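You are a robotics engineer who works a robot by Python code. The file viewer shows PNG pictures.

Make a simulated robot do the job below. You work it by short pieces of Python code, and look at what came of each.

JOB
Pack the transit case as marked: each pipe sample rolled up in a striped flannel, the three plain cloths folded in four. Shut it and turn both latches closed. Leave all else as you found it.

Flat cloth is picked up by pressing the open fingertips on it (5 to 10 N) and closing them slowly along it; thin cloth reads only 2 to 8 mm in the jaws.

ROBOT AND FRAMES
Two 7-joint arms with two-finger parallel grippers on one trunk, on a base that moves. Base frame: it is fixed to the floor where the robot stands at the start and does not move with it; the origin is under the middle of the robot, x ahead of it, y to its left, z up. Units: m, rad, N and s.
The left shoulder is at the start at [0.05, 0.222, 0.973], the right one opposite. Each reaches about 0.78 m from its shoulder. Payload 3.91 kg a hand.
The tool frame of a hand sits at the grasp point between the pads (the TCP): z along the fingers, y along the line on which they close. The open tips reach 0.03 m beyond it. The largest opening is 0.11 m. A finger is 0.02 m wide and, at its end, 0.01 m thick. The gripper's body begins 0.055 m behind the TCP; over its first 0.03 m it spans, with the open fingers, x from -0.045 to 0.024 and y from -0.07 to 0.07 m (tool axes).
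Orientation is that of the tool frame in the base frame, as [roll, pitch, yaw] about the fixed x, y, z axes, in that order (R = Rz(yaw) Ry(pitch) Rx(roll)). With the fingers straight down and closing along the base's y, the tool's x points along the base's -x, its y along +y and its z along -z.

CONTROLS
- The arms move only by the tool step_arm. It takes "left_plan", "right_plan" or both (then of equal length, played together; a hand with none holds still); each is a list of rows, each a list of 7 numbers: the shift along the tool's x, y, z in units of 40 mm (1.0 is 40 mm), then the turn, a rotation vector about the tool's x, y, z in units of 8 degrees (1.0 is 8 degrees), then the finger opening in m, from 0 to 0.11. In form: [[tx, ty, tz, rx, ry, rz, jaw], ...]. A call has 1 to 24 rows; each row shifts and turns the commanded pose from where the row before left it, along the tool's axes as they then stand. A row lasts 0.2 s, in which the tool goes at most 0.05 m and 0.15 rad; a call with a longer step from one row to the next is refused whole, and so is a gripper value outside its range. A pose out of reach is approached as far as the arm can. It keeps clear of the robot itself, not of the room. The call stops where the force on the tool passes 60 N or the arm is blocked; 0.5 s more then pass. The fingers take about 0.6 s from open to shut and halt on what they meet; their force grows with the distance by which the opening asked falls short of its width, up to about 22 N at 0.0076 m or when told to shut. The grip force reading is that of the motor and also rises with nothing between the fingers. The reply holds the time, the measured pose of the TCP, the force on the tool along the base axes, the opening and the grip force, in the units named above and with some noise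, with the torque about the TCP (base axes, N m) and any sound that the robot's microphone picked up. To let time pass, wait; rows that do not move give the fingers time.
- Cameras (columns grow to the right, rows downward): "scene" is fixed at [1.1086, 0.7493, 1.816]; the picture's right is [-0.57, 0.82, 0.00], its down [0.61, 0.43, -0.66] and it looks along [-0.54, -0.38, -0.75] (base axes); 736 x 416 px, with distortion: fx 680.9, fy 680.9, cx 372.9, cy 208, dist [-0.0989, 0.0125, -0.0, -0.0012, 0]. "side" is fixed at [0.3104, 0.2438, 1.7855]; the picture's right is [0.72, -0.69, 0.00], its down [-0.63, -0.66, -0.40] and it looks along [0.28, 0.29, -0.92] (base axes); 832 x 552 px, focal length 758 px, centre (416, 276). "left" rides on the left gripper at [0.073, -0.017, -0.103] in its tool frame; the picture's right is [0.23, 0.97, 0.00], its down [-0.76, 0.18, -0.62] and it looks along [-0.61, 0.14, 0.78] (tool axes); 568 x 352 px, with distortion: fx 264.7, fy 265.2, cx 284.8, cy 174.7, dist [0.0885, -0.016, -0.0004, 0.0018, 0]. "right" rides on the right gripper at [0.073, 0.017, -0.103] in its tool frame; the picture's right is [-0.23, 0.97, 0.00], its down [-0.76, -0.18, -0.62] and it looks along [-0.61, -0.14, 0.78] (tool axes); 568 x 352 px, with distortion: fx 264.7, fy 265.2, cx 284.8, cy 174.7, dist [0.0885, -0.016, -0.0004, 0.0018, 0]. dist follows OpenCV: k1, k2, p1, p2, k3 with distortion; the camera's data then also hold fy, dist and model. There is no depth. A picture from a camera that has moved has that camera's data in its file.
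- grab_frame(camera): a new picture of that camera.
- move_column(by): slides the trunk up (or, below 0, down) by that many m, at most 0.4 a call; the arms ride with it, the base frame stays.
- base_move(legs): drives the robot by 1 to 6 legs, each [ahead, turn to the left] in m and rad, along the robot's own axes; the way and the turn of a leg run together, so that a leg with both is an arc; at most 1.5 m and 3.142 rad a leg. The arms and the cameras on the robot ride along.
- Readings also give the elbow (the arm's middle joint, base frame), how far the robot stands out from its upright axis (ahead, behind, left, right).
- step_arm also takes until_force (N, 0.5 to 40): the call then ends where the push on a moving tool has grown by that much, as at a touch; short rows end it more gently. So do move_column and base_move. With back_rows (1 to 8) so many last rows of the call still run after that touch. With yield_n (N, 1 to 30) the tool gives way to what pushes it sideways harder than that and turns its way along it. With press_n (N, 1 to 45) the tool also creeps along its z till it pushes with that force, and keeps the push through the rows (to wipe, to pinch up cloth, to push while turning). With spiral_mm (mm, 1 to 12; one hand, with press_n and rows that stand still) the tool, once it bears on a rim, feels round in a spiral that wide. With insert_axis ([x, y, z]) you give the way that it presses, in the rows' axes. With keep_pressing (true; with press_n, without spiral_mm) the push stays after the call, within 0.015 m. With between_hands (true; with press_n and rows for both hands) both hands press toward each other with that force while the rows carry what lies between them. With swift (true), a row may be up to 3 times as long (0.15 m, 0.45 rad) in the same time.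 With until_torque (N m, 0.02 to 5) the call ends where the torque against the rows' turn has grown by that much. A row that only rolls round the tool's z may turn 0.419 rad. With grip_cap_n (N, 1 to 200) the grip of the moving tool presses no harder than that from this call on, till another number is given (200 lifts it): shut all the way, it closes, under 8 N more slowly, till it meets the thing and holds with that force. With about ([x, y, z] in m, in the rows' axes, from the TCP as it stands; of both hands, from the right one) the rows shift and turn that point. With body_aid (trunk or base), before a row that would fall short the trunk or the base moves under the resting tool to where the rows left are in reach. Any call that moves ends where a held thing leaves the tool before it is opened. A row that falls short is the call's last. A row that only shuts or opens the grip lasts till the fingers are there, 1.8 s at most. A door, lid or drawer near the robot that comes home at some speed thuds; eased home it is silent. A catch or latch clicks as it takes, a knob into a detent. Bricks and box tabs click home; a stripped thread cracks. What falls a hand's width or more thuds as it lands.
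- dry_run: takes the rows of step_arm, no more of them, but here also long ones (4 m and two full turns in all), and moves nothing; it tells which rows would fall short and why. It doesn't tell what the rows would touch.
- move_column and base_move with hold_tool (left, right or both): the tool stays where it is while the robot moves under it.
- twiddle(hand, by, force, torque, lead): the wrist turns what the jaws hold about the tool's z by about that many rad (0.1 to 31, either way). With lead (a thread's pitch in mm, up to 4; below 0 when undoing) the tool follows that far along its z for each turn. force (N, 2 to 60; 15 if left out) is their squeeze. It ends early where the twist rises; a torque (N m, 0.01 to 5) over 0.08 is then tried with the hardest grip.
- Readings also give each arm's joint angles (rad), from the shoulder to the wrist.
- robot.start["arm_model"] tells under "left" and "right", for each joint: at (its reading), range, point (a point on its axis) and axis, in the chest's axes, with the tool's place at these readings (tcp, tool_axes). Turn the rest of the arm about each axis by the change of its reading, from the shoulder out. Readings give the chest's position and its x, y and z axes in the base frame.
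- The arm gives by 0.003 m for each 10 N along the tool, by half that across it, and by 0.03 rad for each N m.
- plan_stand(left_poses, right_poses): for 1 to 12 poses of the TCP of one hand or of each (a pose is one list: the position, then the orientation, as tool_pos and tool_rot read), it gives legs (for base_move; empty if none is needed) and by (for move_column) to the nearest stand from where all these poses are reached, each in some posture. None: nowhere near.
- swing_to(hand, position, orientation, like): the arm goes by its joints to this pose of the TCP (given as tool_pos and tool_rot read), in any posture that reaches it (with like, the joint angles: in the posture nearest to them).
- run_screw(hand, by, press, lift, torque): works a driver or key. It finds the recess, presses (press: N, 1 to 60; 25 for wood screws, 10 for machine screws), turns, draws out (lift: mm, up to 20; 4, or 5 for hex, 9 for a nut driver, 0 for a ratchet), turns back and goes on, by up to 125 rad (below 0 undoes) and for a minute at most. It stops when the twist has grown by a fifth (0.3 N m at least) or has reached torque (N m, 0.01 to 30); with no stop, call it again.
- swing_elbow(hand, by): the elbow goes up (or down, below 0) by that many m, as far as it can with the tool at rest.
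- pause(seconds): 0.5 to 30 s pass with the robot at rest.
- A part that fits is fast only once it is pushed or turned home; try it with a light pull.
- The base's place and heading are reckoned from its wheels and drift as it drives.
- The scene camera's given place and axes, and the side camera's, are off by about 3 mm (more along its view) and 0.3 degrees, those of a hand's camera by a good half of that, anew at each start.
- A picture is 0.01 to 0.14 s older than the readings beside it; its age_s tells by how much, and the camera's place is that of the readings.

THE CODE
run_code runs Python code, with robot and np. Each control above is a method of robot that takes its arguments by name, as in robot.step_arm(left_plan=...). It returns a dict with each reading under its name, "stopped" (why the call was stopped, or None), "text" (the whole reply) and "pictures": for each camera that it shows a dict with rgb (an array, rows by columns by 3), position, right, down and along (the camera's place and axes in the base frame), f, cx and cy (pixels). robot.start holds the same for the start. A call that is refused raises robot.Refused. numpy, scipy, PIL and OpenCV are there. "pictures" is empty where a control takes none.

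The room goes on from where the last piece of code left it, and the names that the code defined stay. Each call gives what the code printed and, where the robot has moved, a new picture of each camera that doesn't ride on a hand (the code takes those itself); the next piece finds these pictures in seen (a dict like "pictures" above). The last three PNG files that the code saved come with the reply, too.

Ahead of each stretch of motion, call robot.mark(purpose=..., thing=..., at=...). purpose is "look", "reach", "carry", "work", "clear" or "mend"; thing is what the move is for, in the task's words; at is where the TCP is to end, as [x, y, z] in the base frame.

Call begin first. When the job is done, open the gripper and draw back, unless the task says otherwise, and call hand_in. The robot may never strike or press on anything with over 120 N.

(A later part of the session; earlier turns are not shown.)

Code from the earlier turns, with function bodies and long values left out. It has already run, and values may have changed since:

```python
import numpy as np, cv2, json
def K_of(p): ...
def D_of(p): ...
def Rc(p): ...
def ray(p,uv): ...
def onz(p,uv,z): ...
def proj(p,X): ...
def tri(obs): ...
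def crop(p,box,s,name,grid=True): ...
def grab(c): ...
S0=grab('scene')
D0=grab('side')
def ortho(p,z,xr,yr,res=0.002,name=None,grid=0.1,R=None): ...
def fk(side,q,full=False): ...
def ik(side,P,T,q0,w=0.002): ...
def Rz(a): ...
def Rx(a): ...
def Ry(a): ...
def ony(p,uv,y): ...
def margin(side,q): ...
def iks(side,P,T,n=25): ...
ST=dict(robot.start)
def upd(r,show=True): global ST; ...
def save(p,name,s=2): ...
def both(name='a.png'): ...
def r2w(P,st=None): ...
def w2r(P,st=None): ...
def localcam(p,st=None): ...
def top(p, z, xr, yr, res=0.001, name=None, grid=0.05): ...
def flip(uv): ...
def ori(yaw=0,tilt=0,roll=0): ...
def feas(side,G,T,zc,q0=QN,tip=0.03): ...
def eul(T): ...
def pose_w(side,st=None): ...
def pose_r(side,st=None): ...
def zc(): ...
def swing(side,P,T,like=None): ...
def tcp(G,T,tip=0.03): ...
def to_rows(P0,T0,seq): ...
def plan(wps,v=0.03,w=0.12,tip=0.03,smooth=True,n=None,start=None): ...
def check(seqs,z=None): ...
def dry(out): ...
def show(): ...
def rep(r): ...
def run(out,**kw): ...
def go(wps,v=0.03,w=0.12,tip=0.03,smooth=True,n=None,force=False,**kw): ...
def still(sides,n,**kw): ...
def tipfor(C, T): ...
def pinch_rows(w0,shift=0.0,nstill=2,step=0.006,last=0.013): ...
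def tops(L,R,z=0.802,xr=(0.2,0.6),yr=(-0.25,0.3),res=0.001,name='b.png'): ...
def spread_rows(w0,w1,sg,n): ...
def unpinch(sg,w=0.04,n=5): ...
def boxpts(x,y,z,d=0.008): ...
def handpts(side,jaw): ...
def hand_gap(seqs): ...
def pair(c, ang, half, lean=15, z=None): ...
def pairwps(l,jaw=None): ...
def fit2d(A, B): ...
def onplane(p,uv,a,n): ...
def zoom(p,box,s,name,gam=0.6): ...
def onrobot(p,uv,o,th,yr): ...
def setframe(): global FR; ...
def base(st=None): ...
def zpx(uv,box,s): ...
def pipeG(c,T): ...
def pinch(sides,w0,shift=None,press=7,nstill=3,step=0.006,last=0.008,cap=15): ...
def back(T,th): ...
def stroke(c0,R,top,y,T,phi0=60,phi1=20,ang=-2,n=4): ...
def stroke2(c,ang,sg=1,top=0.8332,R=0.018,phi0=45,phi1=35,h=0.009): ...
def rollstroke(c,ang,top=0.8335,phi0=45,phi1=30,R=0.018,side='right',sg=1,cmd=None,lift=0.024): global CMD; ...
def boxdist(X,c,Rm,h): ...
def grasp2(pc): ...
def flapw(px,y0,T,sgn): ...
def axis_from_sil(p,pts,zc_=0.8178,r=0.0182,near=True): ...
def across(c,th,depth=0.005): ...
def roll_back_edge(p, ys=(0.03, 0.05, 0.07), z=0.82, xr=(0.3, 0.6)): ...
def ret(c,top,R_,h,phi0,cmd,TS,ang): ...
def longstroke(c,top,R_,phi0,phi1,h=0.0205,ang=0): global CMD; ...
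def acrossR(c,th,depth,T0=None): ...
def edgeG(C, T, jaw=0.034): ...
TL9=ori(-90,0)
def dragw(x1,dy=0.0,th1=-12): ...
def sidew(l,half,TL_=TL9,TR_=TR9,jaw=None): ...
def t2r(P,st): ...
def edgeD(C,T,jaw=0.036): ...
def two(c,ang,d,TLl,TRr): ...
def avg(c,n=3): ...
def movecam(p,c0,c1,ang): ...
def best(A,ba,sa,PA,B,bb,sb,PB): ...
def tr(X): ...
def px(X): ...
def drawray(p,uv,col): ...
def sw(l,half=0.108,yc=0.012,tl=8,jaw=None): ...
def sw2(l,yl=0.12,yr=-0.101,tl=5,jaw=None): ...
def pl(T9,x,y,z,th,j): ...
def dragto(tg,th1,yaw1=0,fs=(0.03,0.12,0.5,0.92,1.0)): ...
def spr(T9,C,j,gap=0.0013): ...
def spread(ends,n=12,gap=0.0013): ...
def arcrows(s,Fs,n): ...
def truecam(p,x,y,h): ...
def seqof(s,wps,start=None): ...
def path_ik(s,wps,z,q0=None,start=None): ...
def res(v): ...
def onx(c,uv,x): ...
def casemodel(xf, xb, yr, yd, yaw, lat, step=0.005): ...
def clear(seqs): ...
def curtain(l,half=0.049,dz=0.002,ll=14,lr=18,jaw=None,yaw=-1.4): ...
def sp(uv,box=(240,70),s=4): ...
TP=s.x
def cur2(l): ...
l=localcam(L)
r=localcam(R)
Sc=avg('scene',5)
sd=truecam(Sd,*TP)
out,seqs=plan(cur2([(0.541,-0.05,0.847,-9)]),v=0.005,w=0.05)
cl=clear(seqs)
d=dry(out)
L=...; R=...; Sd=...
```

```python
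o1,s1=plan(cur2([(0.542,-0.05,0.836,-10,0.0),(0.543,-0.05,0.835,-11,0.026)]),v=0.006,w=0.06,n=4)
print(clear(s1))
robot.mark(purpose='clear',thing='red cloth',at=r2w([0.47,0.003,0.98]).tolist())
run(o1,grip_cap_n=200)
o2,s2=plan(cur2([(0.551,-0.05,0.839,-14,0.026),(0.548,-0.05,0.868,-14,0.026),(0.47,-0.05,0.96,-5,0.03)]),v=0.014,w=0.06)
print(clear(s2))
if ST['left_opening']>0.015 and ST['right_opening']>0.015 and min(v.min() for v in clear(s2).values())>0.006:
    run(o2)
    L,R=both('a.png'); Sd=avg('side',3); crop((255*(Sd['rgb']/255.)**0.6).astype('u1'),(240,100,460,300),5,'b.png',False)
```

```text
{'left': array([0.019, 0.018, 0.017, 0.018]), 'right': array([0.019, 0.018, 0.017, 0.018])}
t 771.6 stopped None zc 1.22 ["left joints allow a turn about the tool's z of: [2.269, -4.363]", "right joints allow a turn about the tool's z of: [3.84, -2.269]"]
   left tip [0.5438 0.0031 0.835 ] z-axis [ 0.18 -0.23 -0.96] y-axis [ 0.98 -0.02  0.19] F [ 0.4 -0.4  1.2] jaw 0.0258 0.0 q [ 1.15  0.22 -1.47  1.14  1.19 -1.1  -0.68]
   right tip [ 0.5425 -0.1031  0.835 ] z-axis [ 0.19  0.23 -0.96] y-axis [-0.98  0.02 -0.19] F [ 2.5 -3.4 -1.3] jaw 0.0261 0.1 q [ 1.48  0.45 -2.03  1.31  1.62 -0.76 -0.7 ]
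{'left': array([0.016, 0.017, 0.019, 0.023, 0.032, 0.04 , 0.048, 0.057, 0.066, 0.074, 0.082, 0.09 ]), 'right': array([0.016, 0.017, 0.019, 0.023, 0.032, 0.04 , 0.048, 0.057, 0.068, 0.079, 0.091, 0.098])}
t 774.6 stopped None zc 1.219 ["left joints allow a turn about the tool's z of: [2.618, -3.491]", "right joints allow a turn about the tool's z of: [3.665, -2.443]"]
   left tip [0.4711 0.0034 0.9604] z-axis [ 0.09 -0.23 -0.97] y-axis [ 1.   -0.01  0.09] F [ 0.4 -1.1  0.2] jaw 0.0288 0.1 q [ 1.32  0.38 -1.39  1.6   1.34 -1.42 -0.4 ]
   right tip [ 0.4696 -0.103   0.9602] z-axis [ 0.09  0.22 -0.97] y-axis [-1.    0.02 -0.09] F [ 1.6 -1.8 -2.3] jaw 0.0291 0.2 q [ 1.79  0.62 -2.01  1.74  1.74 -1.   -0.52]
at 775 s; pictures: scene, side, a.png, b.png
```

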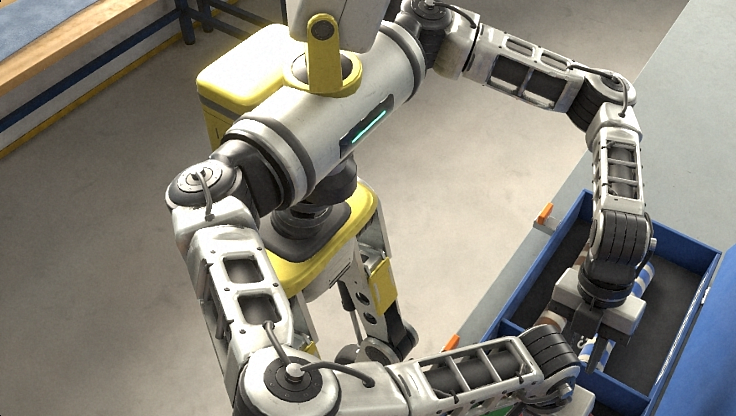

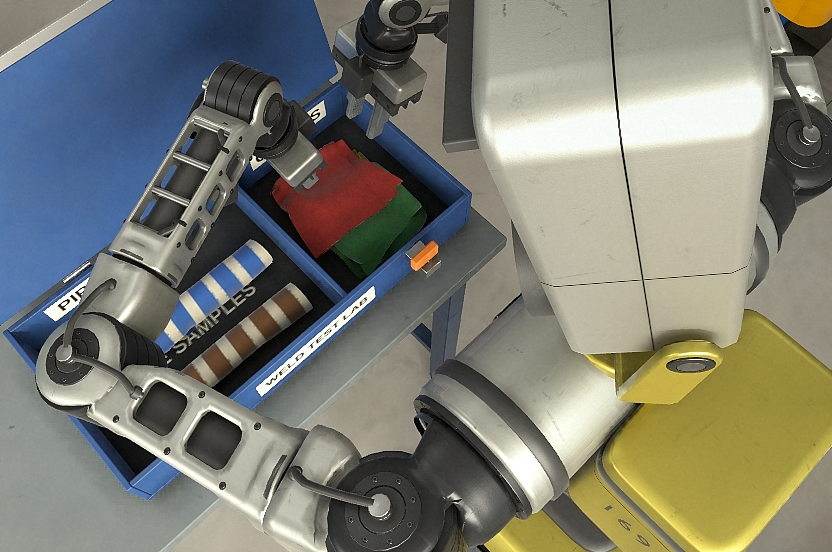

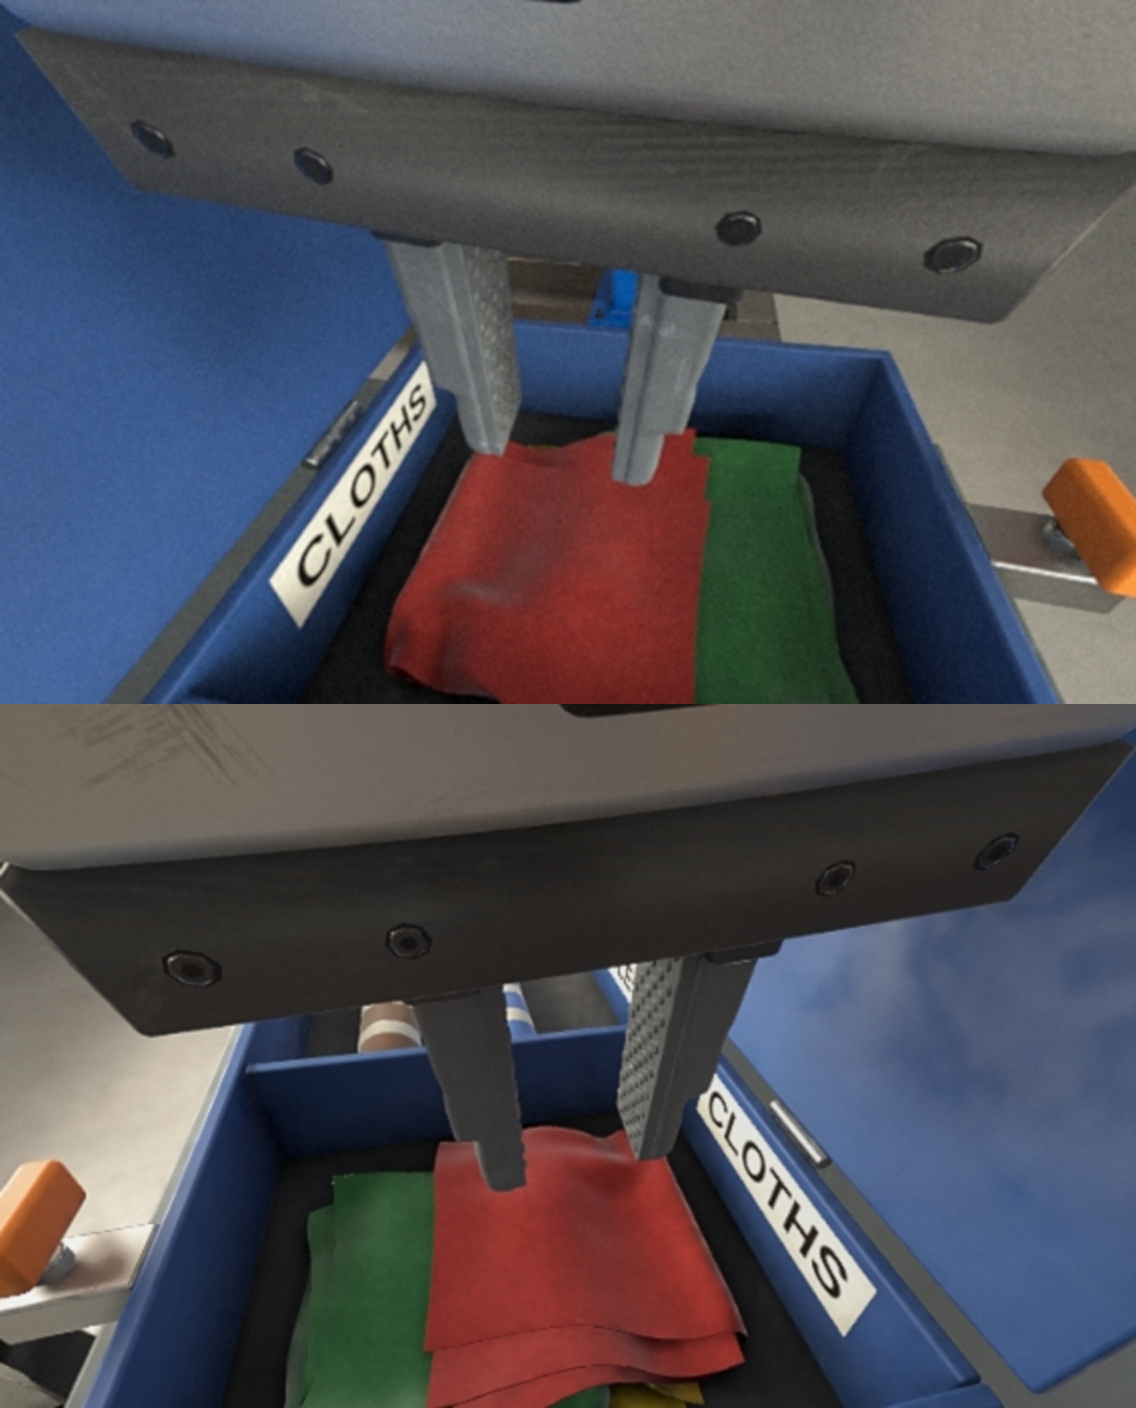

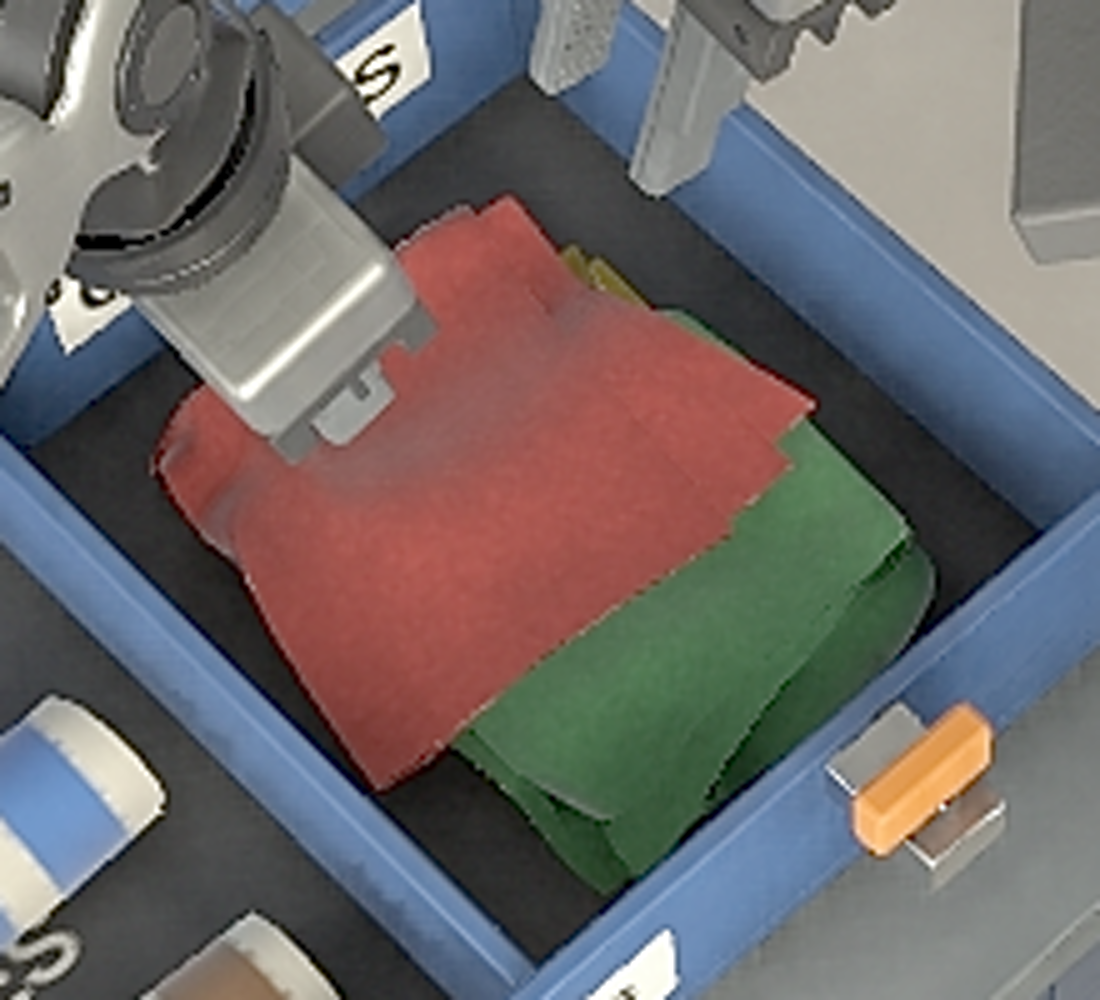

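```python
L=avg('left',5); R=avg('right',5); l=localcam(L); r=localcam(R); Sd=avg('side',5); Sc=avg('scene',5); sd=truecam(Sd,*TP); sc=truecam(Sc,*TP)
crop(Sd['rgb'],(395,225,460,290),12,'a.png',False)
crop(Sc['rgb'],(515,190,580,245),12,'b.png',False)
print(type(S0),type(D0))
im=D0['rgb'] if isinstance(D0,dict) else D0
crop(im,(180,400,260,470),12,'c.png',False)
```

```text
<class 'dict'> <class 'dict'>
at 775 s; pictures: a.png, b.png, c.png
```

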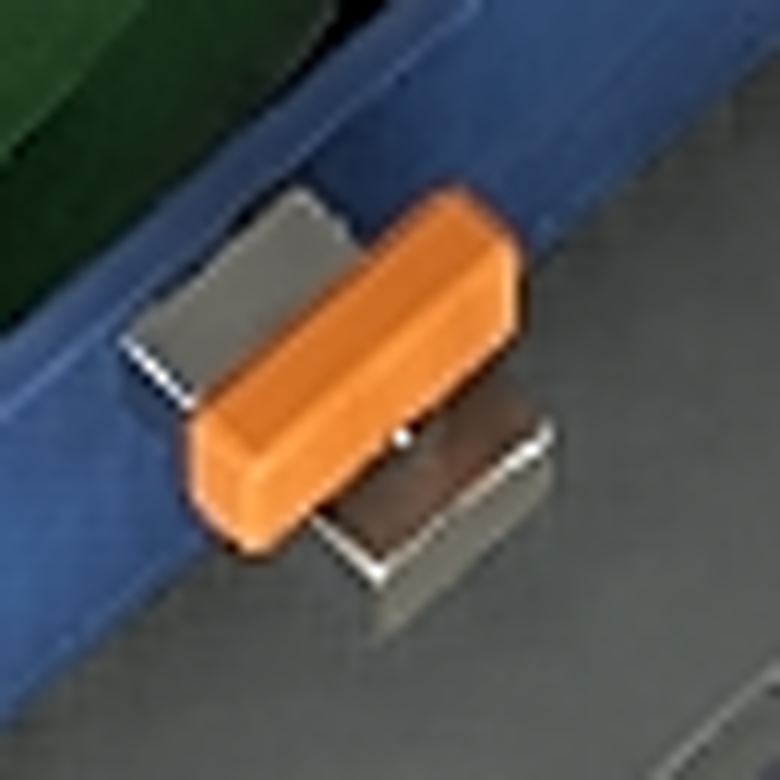

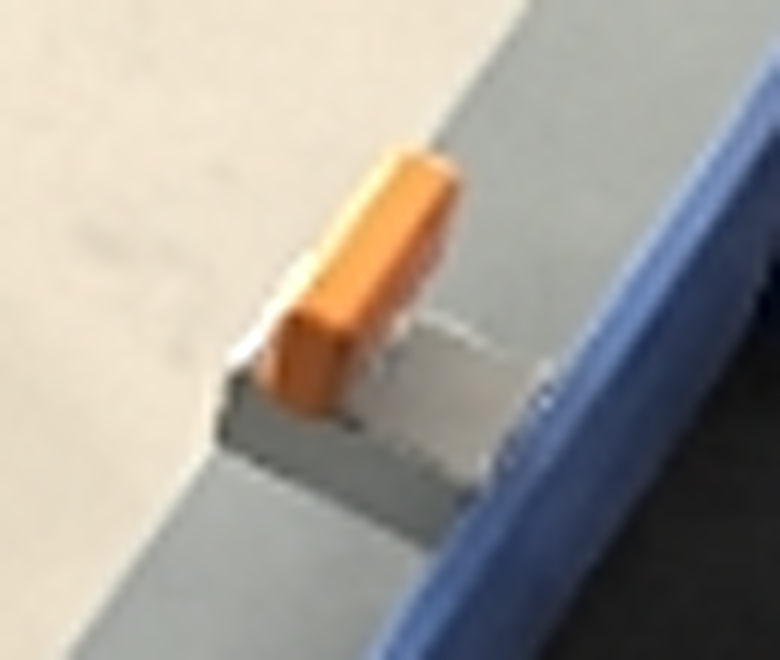

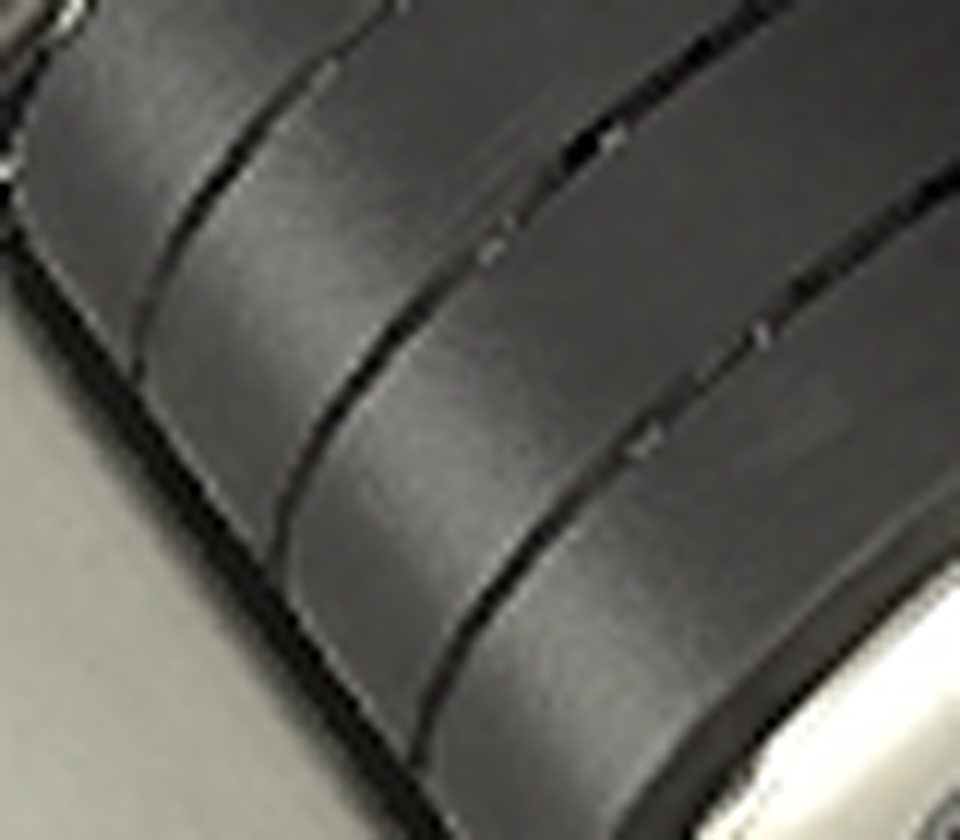

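```python
def lidpose(al,phi,xh,zh,rho,y,d=0.02,t=0.005,play=0.010,yaw=0,bias=None):
    a=np.radians(al); p=np.radians(phi); E=np.array([xh-rho*np.cos(a),zh+rho*np.sin(a)])
    f=np.array([np.sin(p),-np.cos(p)]); n=np.array([np.cos(p),np.sin(p)]); de=a-(np.pi/2-p)
    off=-d*np.tan(de); h=t/2/np.cos(de)
    lo,hi=min(0,off)-h,max(0,off)+h
    G=E+d*f+(lo+hi)/2*n
    return np.array([G[0],y,G[1]]),Rz(np.radians(yaw))@back(TL9,-phi),hi-lo+play
for b in (0.0,0.04,0.07,0.10):
    for ph0,ph1 in ((40,40),(50,40),(55,30),(50,55)):
        q=np.array(ST['left_joint angles']); worst=0; mm=9; q4=[]
        for al in np.linspace(102.5,0,12):
            G,T,j=lidpose(al,ph1+(ph0-ph1)*al/102.5,0.607+b,0.878,0.298,0.15)
            q,e=ik('left',G-0.03*T[:,2]-[0,0,zc()],T,q,w=0.001); worst=max(worst,e); mm=min(mm,margin('left',q).min()); q4.append(q[3])
        print(b,ph0,ph1,round(worst,4),round(mm,2),np.round([q4[0],q4[-1]],2),q.round(2))
```

```text
0.0 40 40 0.0385 0.05 [1.26 2.44] [ 1.56  0.49 -2.52  2.44  0.2  -1.49  0.8 ]
0.0 50 40 0.0414 0.05 [1.44 2.44] [-0.19  0.55 -0.69  2.44 -0.24 -1.46 -0.71]
0.0 55 30 0.0302 0.05 [1.52 2.41] [ 0.14  0.68 -0.84  2.41  0.1  -1.65 -0.54]
0.0 50 55 0.054 0.05 [1.44 2.39] [ 1.31  0.49 -2.52  2.39 -0.16 -1.81  0.77]
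0.04 40 40 0.0094 0.05 [0.97 2.35] [ 1.2   0.8  -2.02  2.35  0.17 -1.44  0.29]
0.04 50 40 0.012 0.05 [1.21 2.35] [ 1.27  0.77 -2.09  2.35  0.18 -1.44  0.34]
0.04 55 30 0.0003 0.05 [1.3 2.3] [ 1.14  0.84 -1.79  2.3   0.45 -1.4   0.08]
0.04 50 55 0.0258 0.05 [1.21 2.32] [ 1.43  0.49 -2.52  2.32 -0.08 -1.66  0.79]
0.07 40 40 0.0 0.11 [0.68 2.26] [ 1.13  0.82 -1.86  2.26  0.21 -1.38  0.16]
0.07 50 40 0.0 0.1 [0.99 2.26] [ 1.13  0.82 -1.86  2.26  0.21 -1.38  0.16]
0.07 55 30 0.0 0.15 [1.1  2.21] [ 1.18  0.82 -1.78  2.21  0.52 -1.33  0.03]
0.07 50 55 0.0019 0.05 [0.99 2.26] [ 1.03  0.79 -1.99  2.26 -0.22 -1.49  0.31]
0.1 40 40 0.2404 0.05 [0.14 0.08] [ 1.15 -0.35 -1.55  0.08  0.89 -1.4  -0.78]
0.1 50 40 0.0 0.2 [0.7  2.17] [ 1.17  0.8  -1.85  2.17  0.28 -1.31  0.12]
0.1 55 30 0.0 0.26 [0.85 2.11] [ 1.23  0.79 -1.79  2.11  0.58 -1.27 -0.02]
0.1 50 55 0.0 0.14 [0.7  2.18] [ 1.06  0.78 -1.93  2.18 -0.16 -1.41  0.28]
at 775 s; pictures: none, as the robot has not moved
```

```python
G,T,j=lidpose(102.5,50,0.697,0.878,0.298,0.13); print(G,j)
robot.mark(purpose='reach',thing='lid of the transit case',at=r2w(G-0.03*T[:,2]-[0.09,0,0]).tolist())
r=robot.base_move(legs=[[-0.09,0]]); upd(r,False); print(r['stopped'],r['robot x, y, heading']); setframe()
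wps={'left':[([0.53,0.07,1.10],back(ori(-90,5),-28),0.05),(G-0.065*T[:,2],T,0.07)],'right':[([0.40,-0.12,1.0],back(ori(90,12),-3),0.04),([0.33,-0.135,0.99],ori(90,15),0.045)]}
out,seqs=plan(wps,v=0.03,w=0.11); d=dry(out); print(len(out['left']),check(seqs),hand_gap(seqs).min(),d)
CASE=casemodel(0.416,0.690,-0.172,0.06,-0.9,[0.12,0.452]); cl=clear(seqs); print(cl)
if 'every row is in reach' in d and min(v.min() for v in cl.values())>0.02:
    run(out)
    L,R=both('a.png')
```

```text
[0.7645 0.13   1.1414] 0.05924804539042433
None [0.5238, 0.3996, 1.674]
13 {'left': (np.float64(0.0), np.float64(0.46), array([ 1.68,  0.37, -1.38,  1.13,  0.95, -1.19, -0.75])), 'right': (np.float64(0.0), np.float64(0.24), array([ 1.94,  0.94, -2.05,  2.28,  1.71, -1.05, -0.33]))} 0.052 every row is in reach
{'left': array([0.093, 0.12 , 0.148, 0.174, 0.188, 0.178, 0.165, 0.149, 0.13 , 0.108, 0.085, 0.066, 0.05 ]), 'right': array([0.065, 0.071, 0.078, 0.085, 0.09 , 0.092, 0.094, 0.096, 0.096, 0.096, 0.095, 0.094, 0.092])}
t 779.3 stopped None zc 1.219 ["left joints allow a turn about the tool's z of: [2.269, -4.538]", "right joints allow a turn about the tool's z of: [3.491, -2.618]"]
   left tip [0.715  0.1302 1.1829] z-axis [ 0.77 -0.   -0.64] y-axis [ 0.64 -0.    0.77] F [-3.7 -2.3 -1.5] jaw 0.0698 0.0 q [ 1.67  0.37 -1.36  1.13  0.94 -1.2  -0.76]
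   right tip [ 0.3295 -0.1353  0.9897] z-axis [ 0.    0.26 -0.97] y-axis [-1. -0. -0.] F [ 1.1 -4.6 -1.4] jaw 0.0461 0.0 q [ 1.94  0.94 -2.05  2.28  1.7  -1.05 -0.32]
at 779 s; pictures: scene, side, a.png
```

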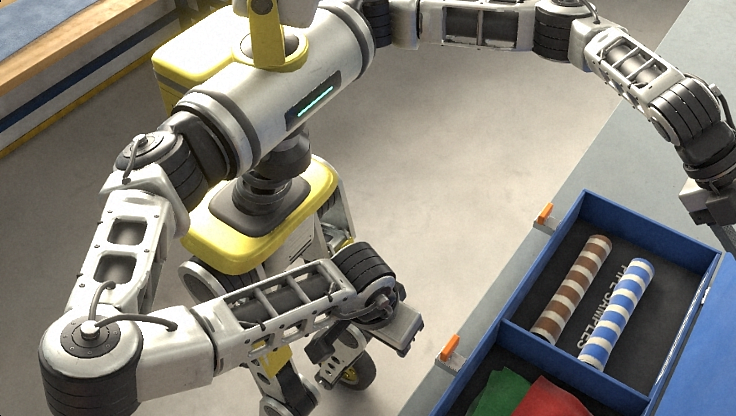

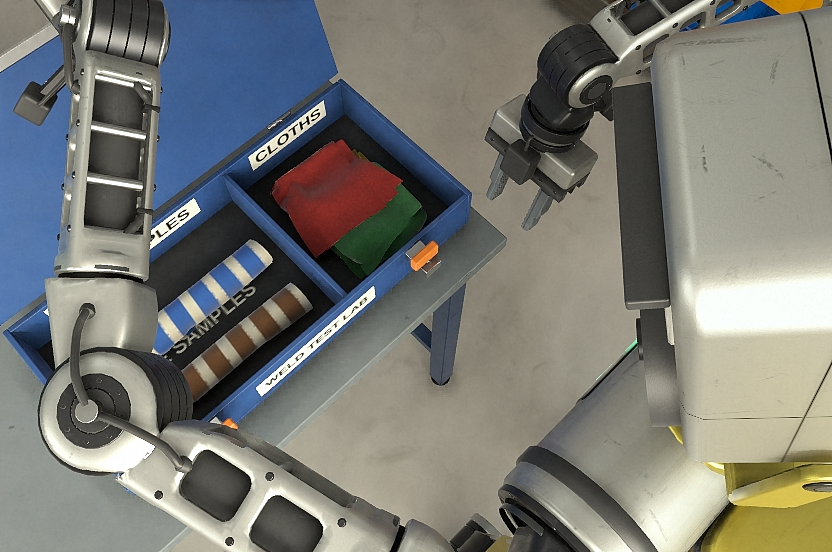

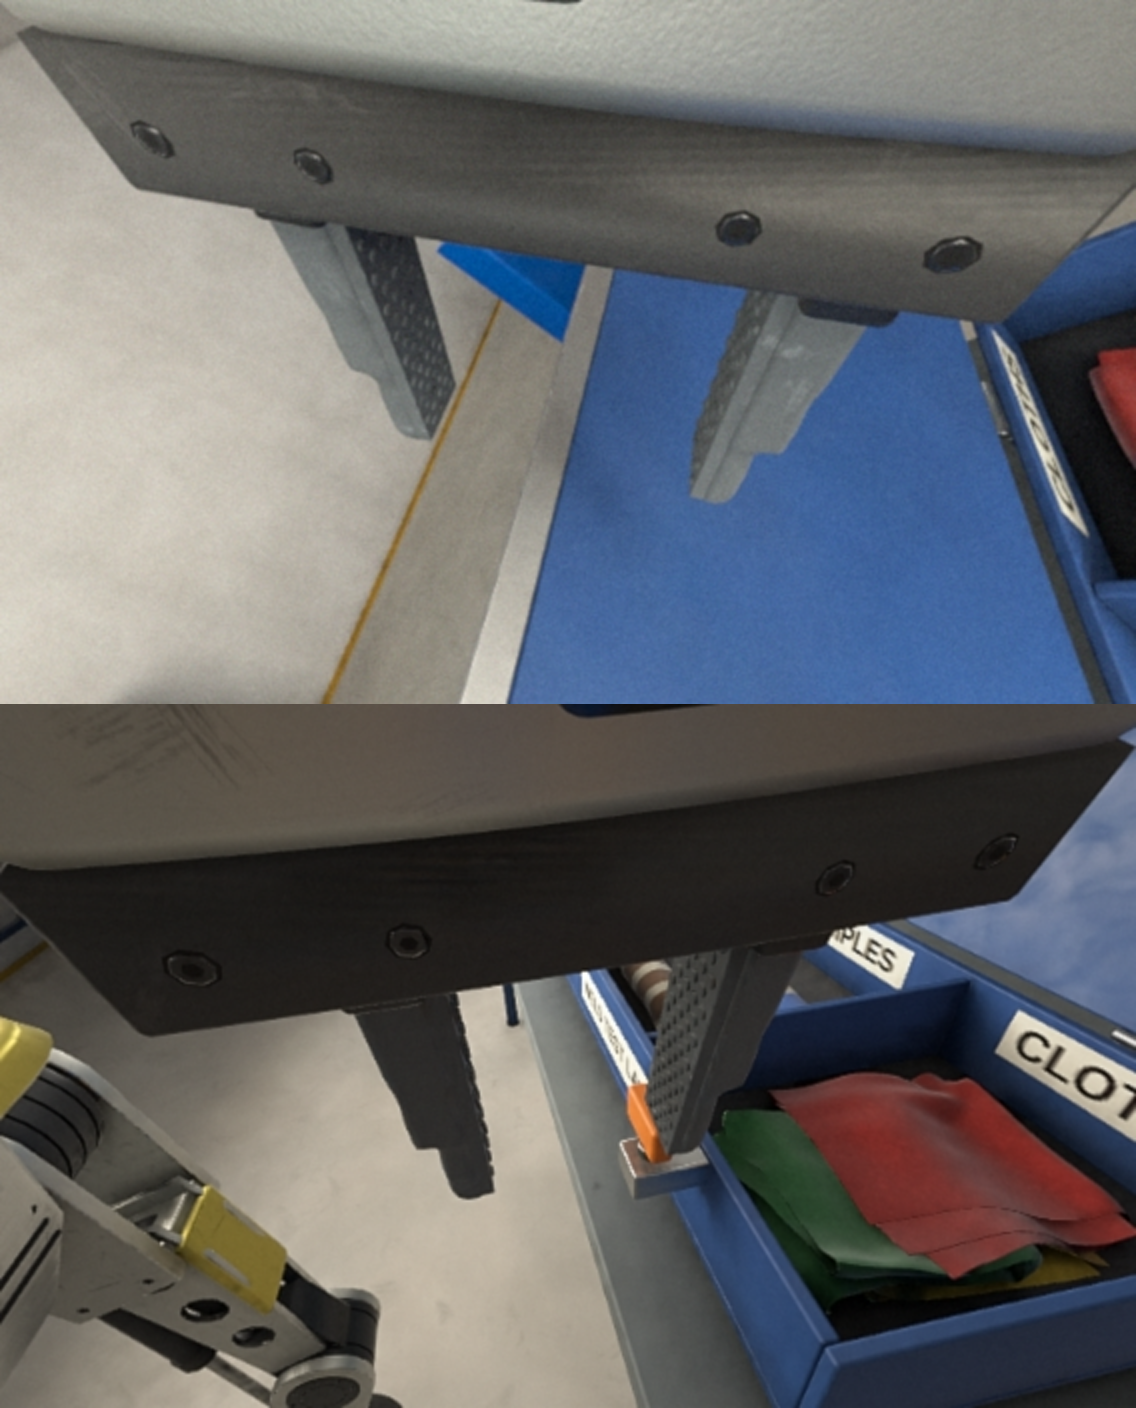

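```python
L=avg('left',5); R=avg('right',5); l=localcam(L); r=localcam(R); Sd=avg('side',5); Sc=avg('scene',5)
pr=[onz(c,flip(uv),0.875)[:2] for c,uv in [(r,(830,1349)),(r,(969,984)),(l,(1098,585))]]
print(np.round(pr,4))
TP2=np.array([TP[0]-0.09*np.cos(np.radians(TP[2])),TP[1]-0.09*np.sin(np.radians(TP[2])),TP[2]-0.1]); sd=truecam(Sd,*TP2); sc=truecam(Sc,*TP2)
print('side: front right, div back',onz(sd,(471,193),0.875),onz(sd,(226,175),0.875),onz(sd,(340,80),0.875))
def ony(c,uv,y):
    d=ray(c,uv)[0]; o=np.array(c['position']); return o+d*(y-o[1])/d[1]
a=ony(sd,(338,74),-0.173); b=ony(sd,(315,0),-0.173); print('lid right edge',a,b,np.degrees(np.arctan2(b[2]-a[2],-(b[0]-a[0]))))
def onlid(c,uv,al,x0,z0,yaw=-0.8):
    n=Rz(np.radians(yaw))@np.array([np.sin(np.radians(al)),0,np.cos(np.radians(al))]); d=ray(c,uv)[0]; o=np.array(c['position']); p0=np.array([x0,-0.173,z0])
    X=o+d*((p0-o)@n)/(d@n); return X.round(4)
for al in (101,102.5,104):
    print(al,[onlid(l,flip(uv),al,a[0],a[2]) for uv in [(461,703),(586,267),(507,703),(613,268)]],onlid(sd,(0,58),al,a[0],a[2]),onlid(sd,(0,73),al,a[0],a[2]))
print('hinge',tri([(l,flip((1007,437))),(sd,(269,128))]),tri([(l,flip((983,384))),(sd,(290,114))]))
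zoom(L,(200,100,420,352),4,'a.png',0.8); crop(Sd['rgb'],(100,200,340,450),4,'b.png',False); crop(Sc['rgb'],(500,190,720,400),4,'c.png',False)
```

```text
[[ 0.424  -0.1599]
 [ 0.684   0.0559]
 [ 0.6735  0.0546]]
side: front right, div back [ 0.4187 -0.1661  0.875 ] [0.6783 0.0563 0.875 ] [ 0.6877 -0.1668  0.875 ]
lid right edge [ 0.6992 -0.173   0.8731] [ 0.7271 -0.173   1.0021] 102.21876908375432
101 [array([0.761 , 0.1896, 1.1649]), array([0.759, 0.009, 1.168]), array([0.7584, 0.1863, 1.1517]), array([ 0.7563, -0.0006,  1.1544])] [0.7616 0.1977 1.1677] [0.7592 0.2069 1.1544]
102.5 [array([0.768 , 0.189 , 1.1609]), array([0.7661, 0.0003, 1.1641]), array([0.765 , 0.1857, 1.1473]), array([ 0.7629, -0.0093,  1.15  ])] [0.7683 0.1971 1.1615] [0.7655 0.2065 1.1484]
104 [array([0.775 , 0.1885, 1.1569]), array([ 0.7731, -0.0082,  1.1602]), array([0.7715, 0.185 , 1.143 ]), array([ 0.7693, -0.0178,  1.1458])] [0.7748 0.1965 1.1555] [0.7716 0.206  1.1425]
hinge (array([ 0.6867, -0.0315,  0.8871]), [array([1.6, 1.1]), array([-0.2,  1.3])]) (array([ 0.688 , -0.0717,  0.8855]), [array([-1.2, -0.7]), array([ 0., -1.])])
at 779 s; pictures: a.png, b.png, c.png
```

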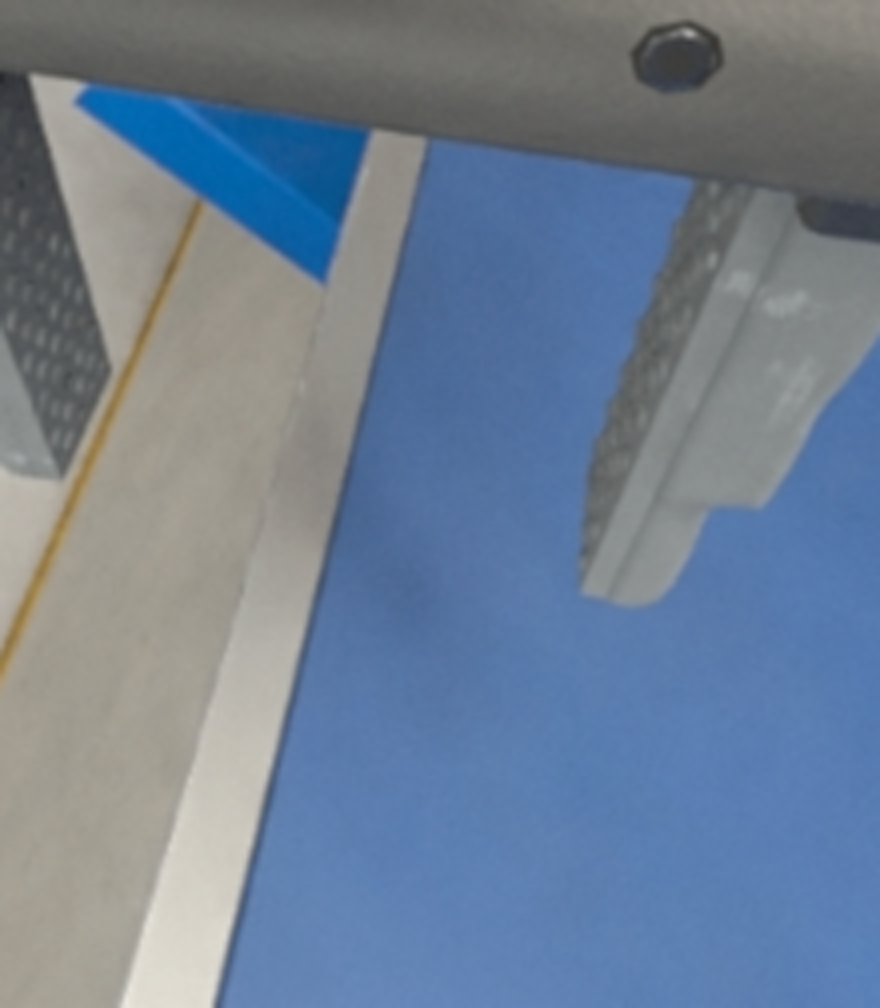

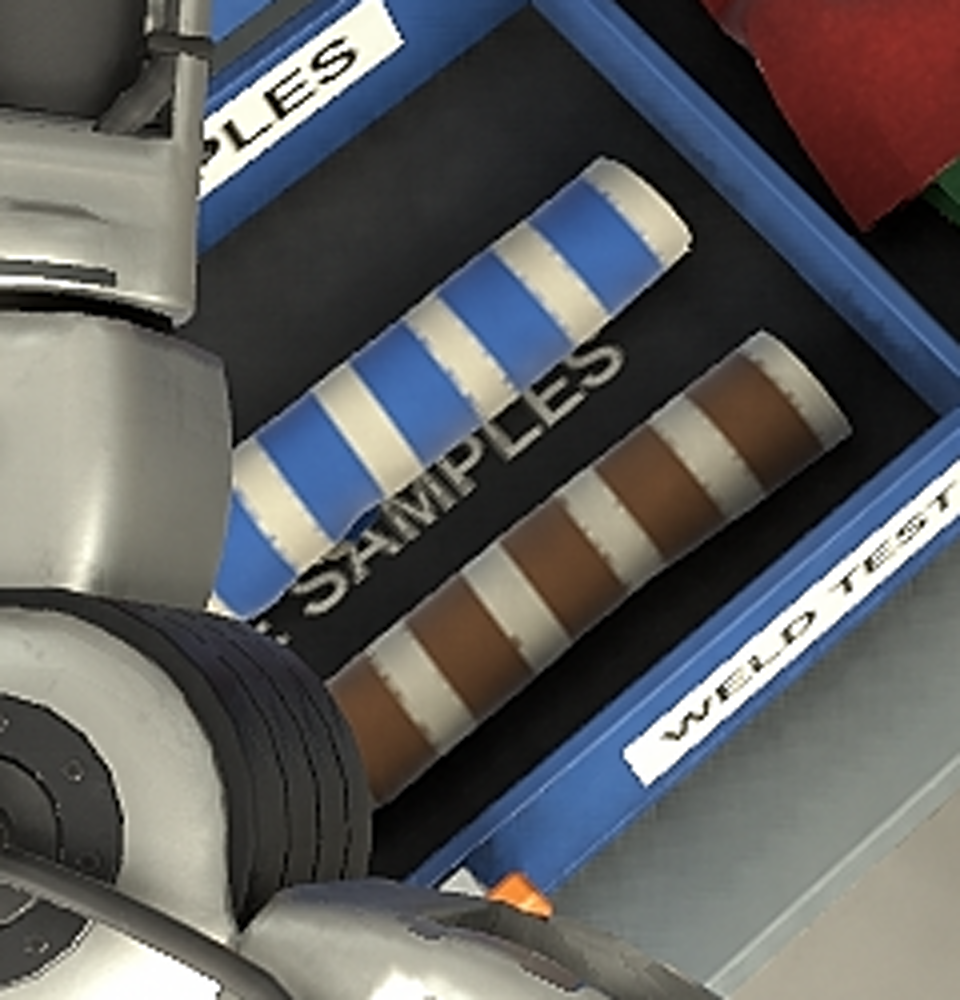

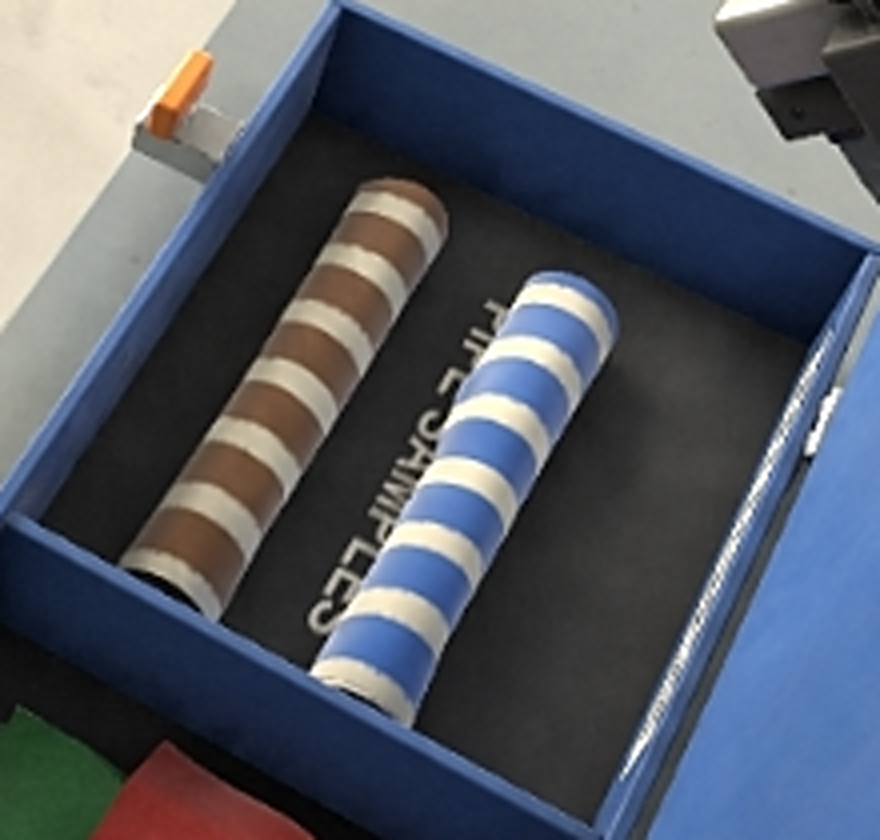

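```python
XH,ZH,RHO,AL0=0.691,0.883,0.2905,103.9
E=np.array([XH-RHO*np.cos(np.radians(AL0)),0.13,ZH+RHO*np.sin(np.radians(AL0))]); print(E)
T=Rz(np.radians(-0.8))@back(TL9,-50); f=T[:,2]; n=T[:,1]
G=E+0.024*f-(0.038-0.008)*n
out,seqs=plan({'left':[(G-0.035*f,T,0.076),(G,T,0.076)]},v=0.012); d=dry(out); print(check(seqs),d)
if 'every row is in reach' in d:
    run(out)
    L=avg('left',3); zoom(L,(170,100,420,352),4,'a.png',0.8)
```

```text
[0.7608 0.13   1.165 ]
{'left': (np.float64(0.0), np.float64(0.64), array([ 1.58,  0.24, -1.38,  0.84,  0.93, -1.  , -0.88]))} every row is in reach
t 781.0 stopped None zc 1.219 ["left joints allow a turn about the tool's z of: [2.094, -4.538]"]
   left tip [0.7601 0.1291 1.1263] z-axis [ 0.76 -0.01 -0.64] y-axis [ 0.64 -0.01  0.76] F [-3.  -0.9  0.4] jaw 0.0757 0.1 q [ 1.58  0.24 -1.37  0.83  0.92 -1.01 -0.88]
   right tip [ 0.3297 -0.1353  0.9898] z-axis [ 0.    0.26 -0.97] y-axis [-1. -0. -0.] F [ 1.2 -4.8 -1.5] jaw 0.0461 0.1 q [ 1.94  0.94 -2.05  2.28  1.7  -1.05 -0.32]
at 781 s; pictures: scene, side, a.png
```

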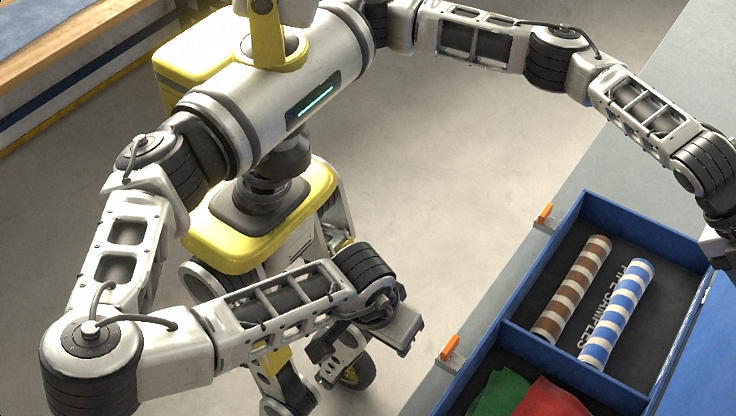

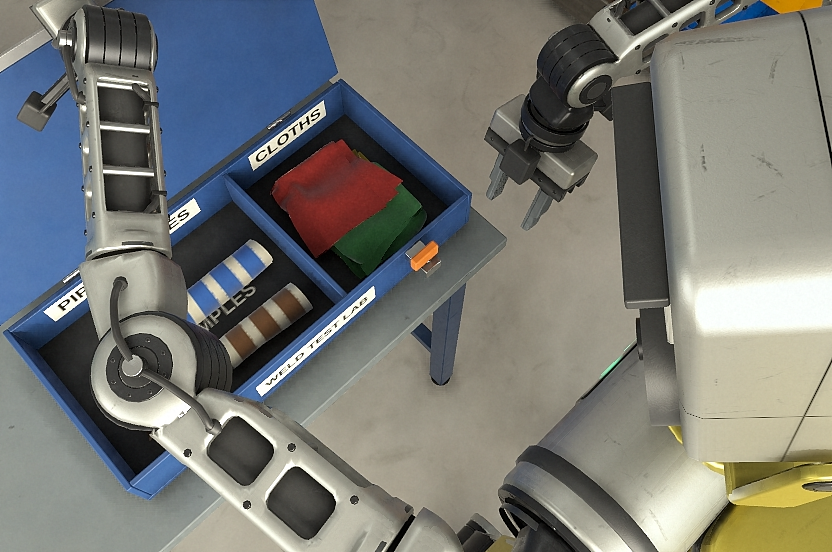

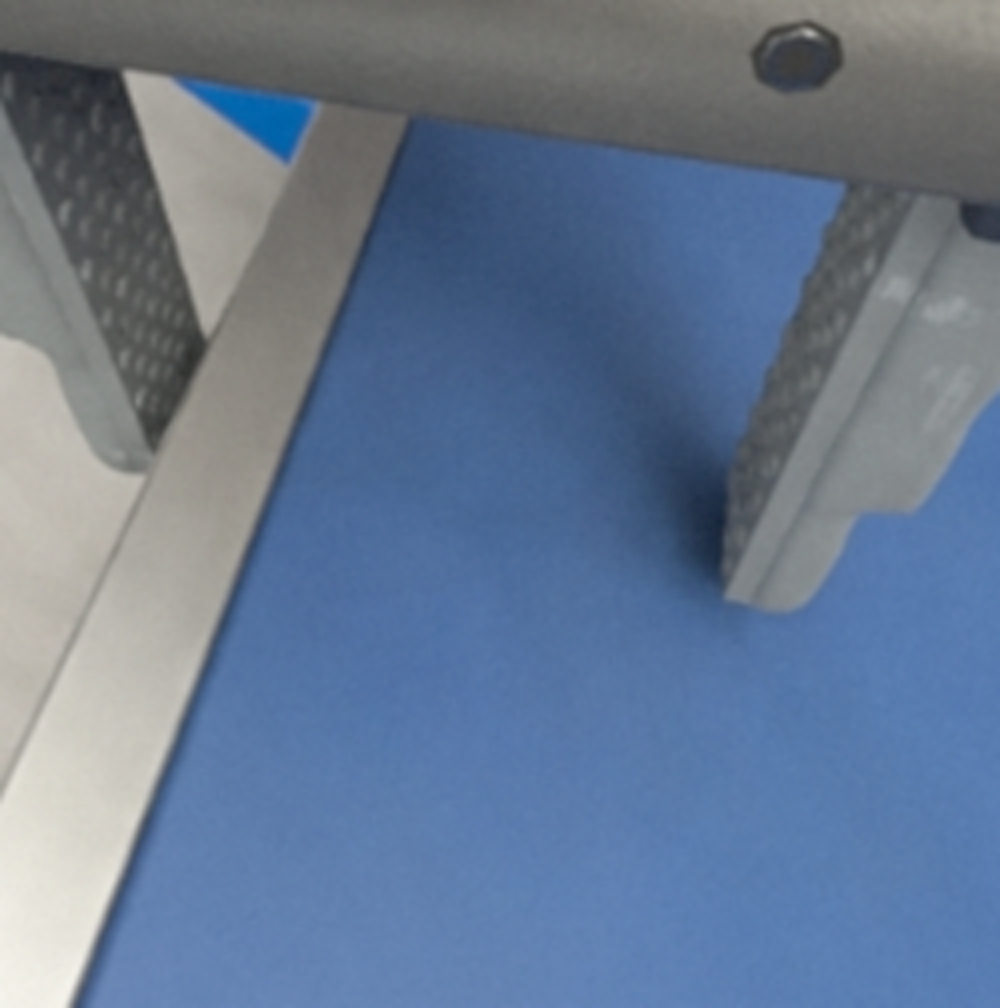

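```python
l_prev=l; l=localcam(L); bx=(170,100,420,352)
def linex(c,uvs,y):
    d=ray(c,uvs); nrm=np.cross(d[0],d[-1]); nrm/=np.linalg.norm(nrm); return nrm,nrm@c['position']
def meet(A,B,y):
    M=np.array([A[0],B[0],[0,1,0]]); return np.linalg.solve(M,[A[1],B[1],y])
bp=(200,100,420,352)
e1=linex(l_prev,[zpx((121,1005),bp,4),zpx((372,133),bp,4)],0); e2=linex(l,[zpx((2,795),bx,4),zpx((317,103),bx,4)],0)
b1_=linex(l_prev,[zpx((216,1005),bp,4),zpx((428,140),bp,4)],0); b2_=linex(l,[zpx((74,1005),bx,4),zpx((409,117),bx,4)],0)
for y in (0.06,0.13,0.2): print(meet(e1,e2,y).round(4),meet(b1_,b2_,y).round(4))
P,T=pose_r('left'); Gt=P+0.03*T[:,2]; Em=meet(e1,e2,0.13); print('edge in tool axes from tip',((Em-Gt)@T).round(4), 'rho',np.hypot(Em[0]-XH,Em[2]-ZH))
```

```text
[0.7593 0.06   1.1676] [0.755  0.06   1.1543]
[0.7588 0.13   1.1671] [0.7541 0.13   1.1546]
[0.7583 0.2    1.1667] [0.7533 0.2    1.1549]
edge in tool axes from tip [ 0.001   0.0304 -0.0273] rho 0.2920953475959505
at 781 s; pictures: none, as the robot has not moved
```

```python
XH,ZH,RHO,AL0=0.691,0.883,0.292,103.4
def lidw(al,y=0.13):
    phi=np.interp(al,[0,103],[45,50]); d=np.interp(al,[0,30,80,103],[0.018,0.022,0.025,0.027]); gap=np.interp(al,[0,78,92,103],[0.042,0.042,0.052,0.070])
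    a=np.radians(al); p=np.radians(phi); E=np.array([XH-RHO*np.cos(a),ZH+RHO*np.sin(a)])
    f=np.array([np.sin(p),-np.cos(p)]); n=np.array([np.cos(p),np.sin(p)]); de=a-(np.pi/2-p)
    cu=0.002-gap/2; cl=min(0,-d*np.tan(de))+gap/2; w=np.interp(al,[78,92],[1,0])
    G=E+d*f+(w*cl+(1-w)*cu)*n
    return (np.array([G[0],y,G[1]]),Rz(np.radians(-0.5))@back(TL9,-phi),float(gap))
als=[103,101,98,94,90,86,82,78,73,68,63,58]
o,sq=plan({'left':[lidw(a) for a in als+[52,46,40,34,28,22,16,10,5,0,-2]]},v=0.03); print(len(o['left']),check(sq),dry(o))
out,seqs=plan({'left':[lidw(a) for a in als]},v=0.016); d=dry(out); print(len(out['left']),d)
if 'every row is in reach' in d:
    robot.mark(purpose='work',thing='lid of the transit case',at=r2w(sq['left'][-1][0]).tolist())
    run(out)
    L,R=both('a.png')
```

```text
18 {'left': (np.float64(0.0), np.float64(0.18), array([ 1.05,  0.75, -1.77,  2.19,  0.13, -1.4 ,  0.12]))} every row is in reach
14 every row is in reach
t 784.3 stopped None zc 1.215 ["left joints allow a turn about the tool's z of: [3.142, -4.538]"]
   left tip [0.5627 0.1306 1.1254] z-axis [ 0.74 -0.   -0.67] y-axis [ 0.67 -0.    0.74] F [-2.2 -1.7  0.1] jaw 0.0422 1.1 q [ 1.58  0.68 -1.39  1.94  0.86 -1.46 -0.34]
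   right tip [ 0.3296 -0.1352  0.9899] z-axis [ 0.    0.26 -0.97] y-axis [-1. -0. -0.] F [ 0.8 -4.4 -1.4] jaw 0.0461 0.1 q [ 1.95  0.94 -2.04  2.28  1.72 -1.06 -0.33]
at 784 s; pictures: scene, side, a.png
```

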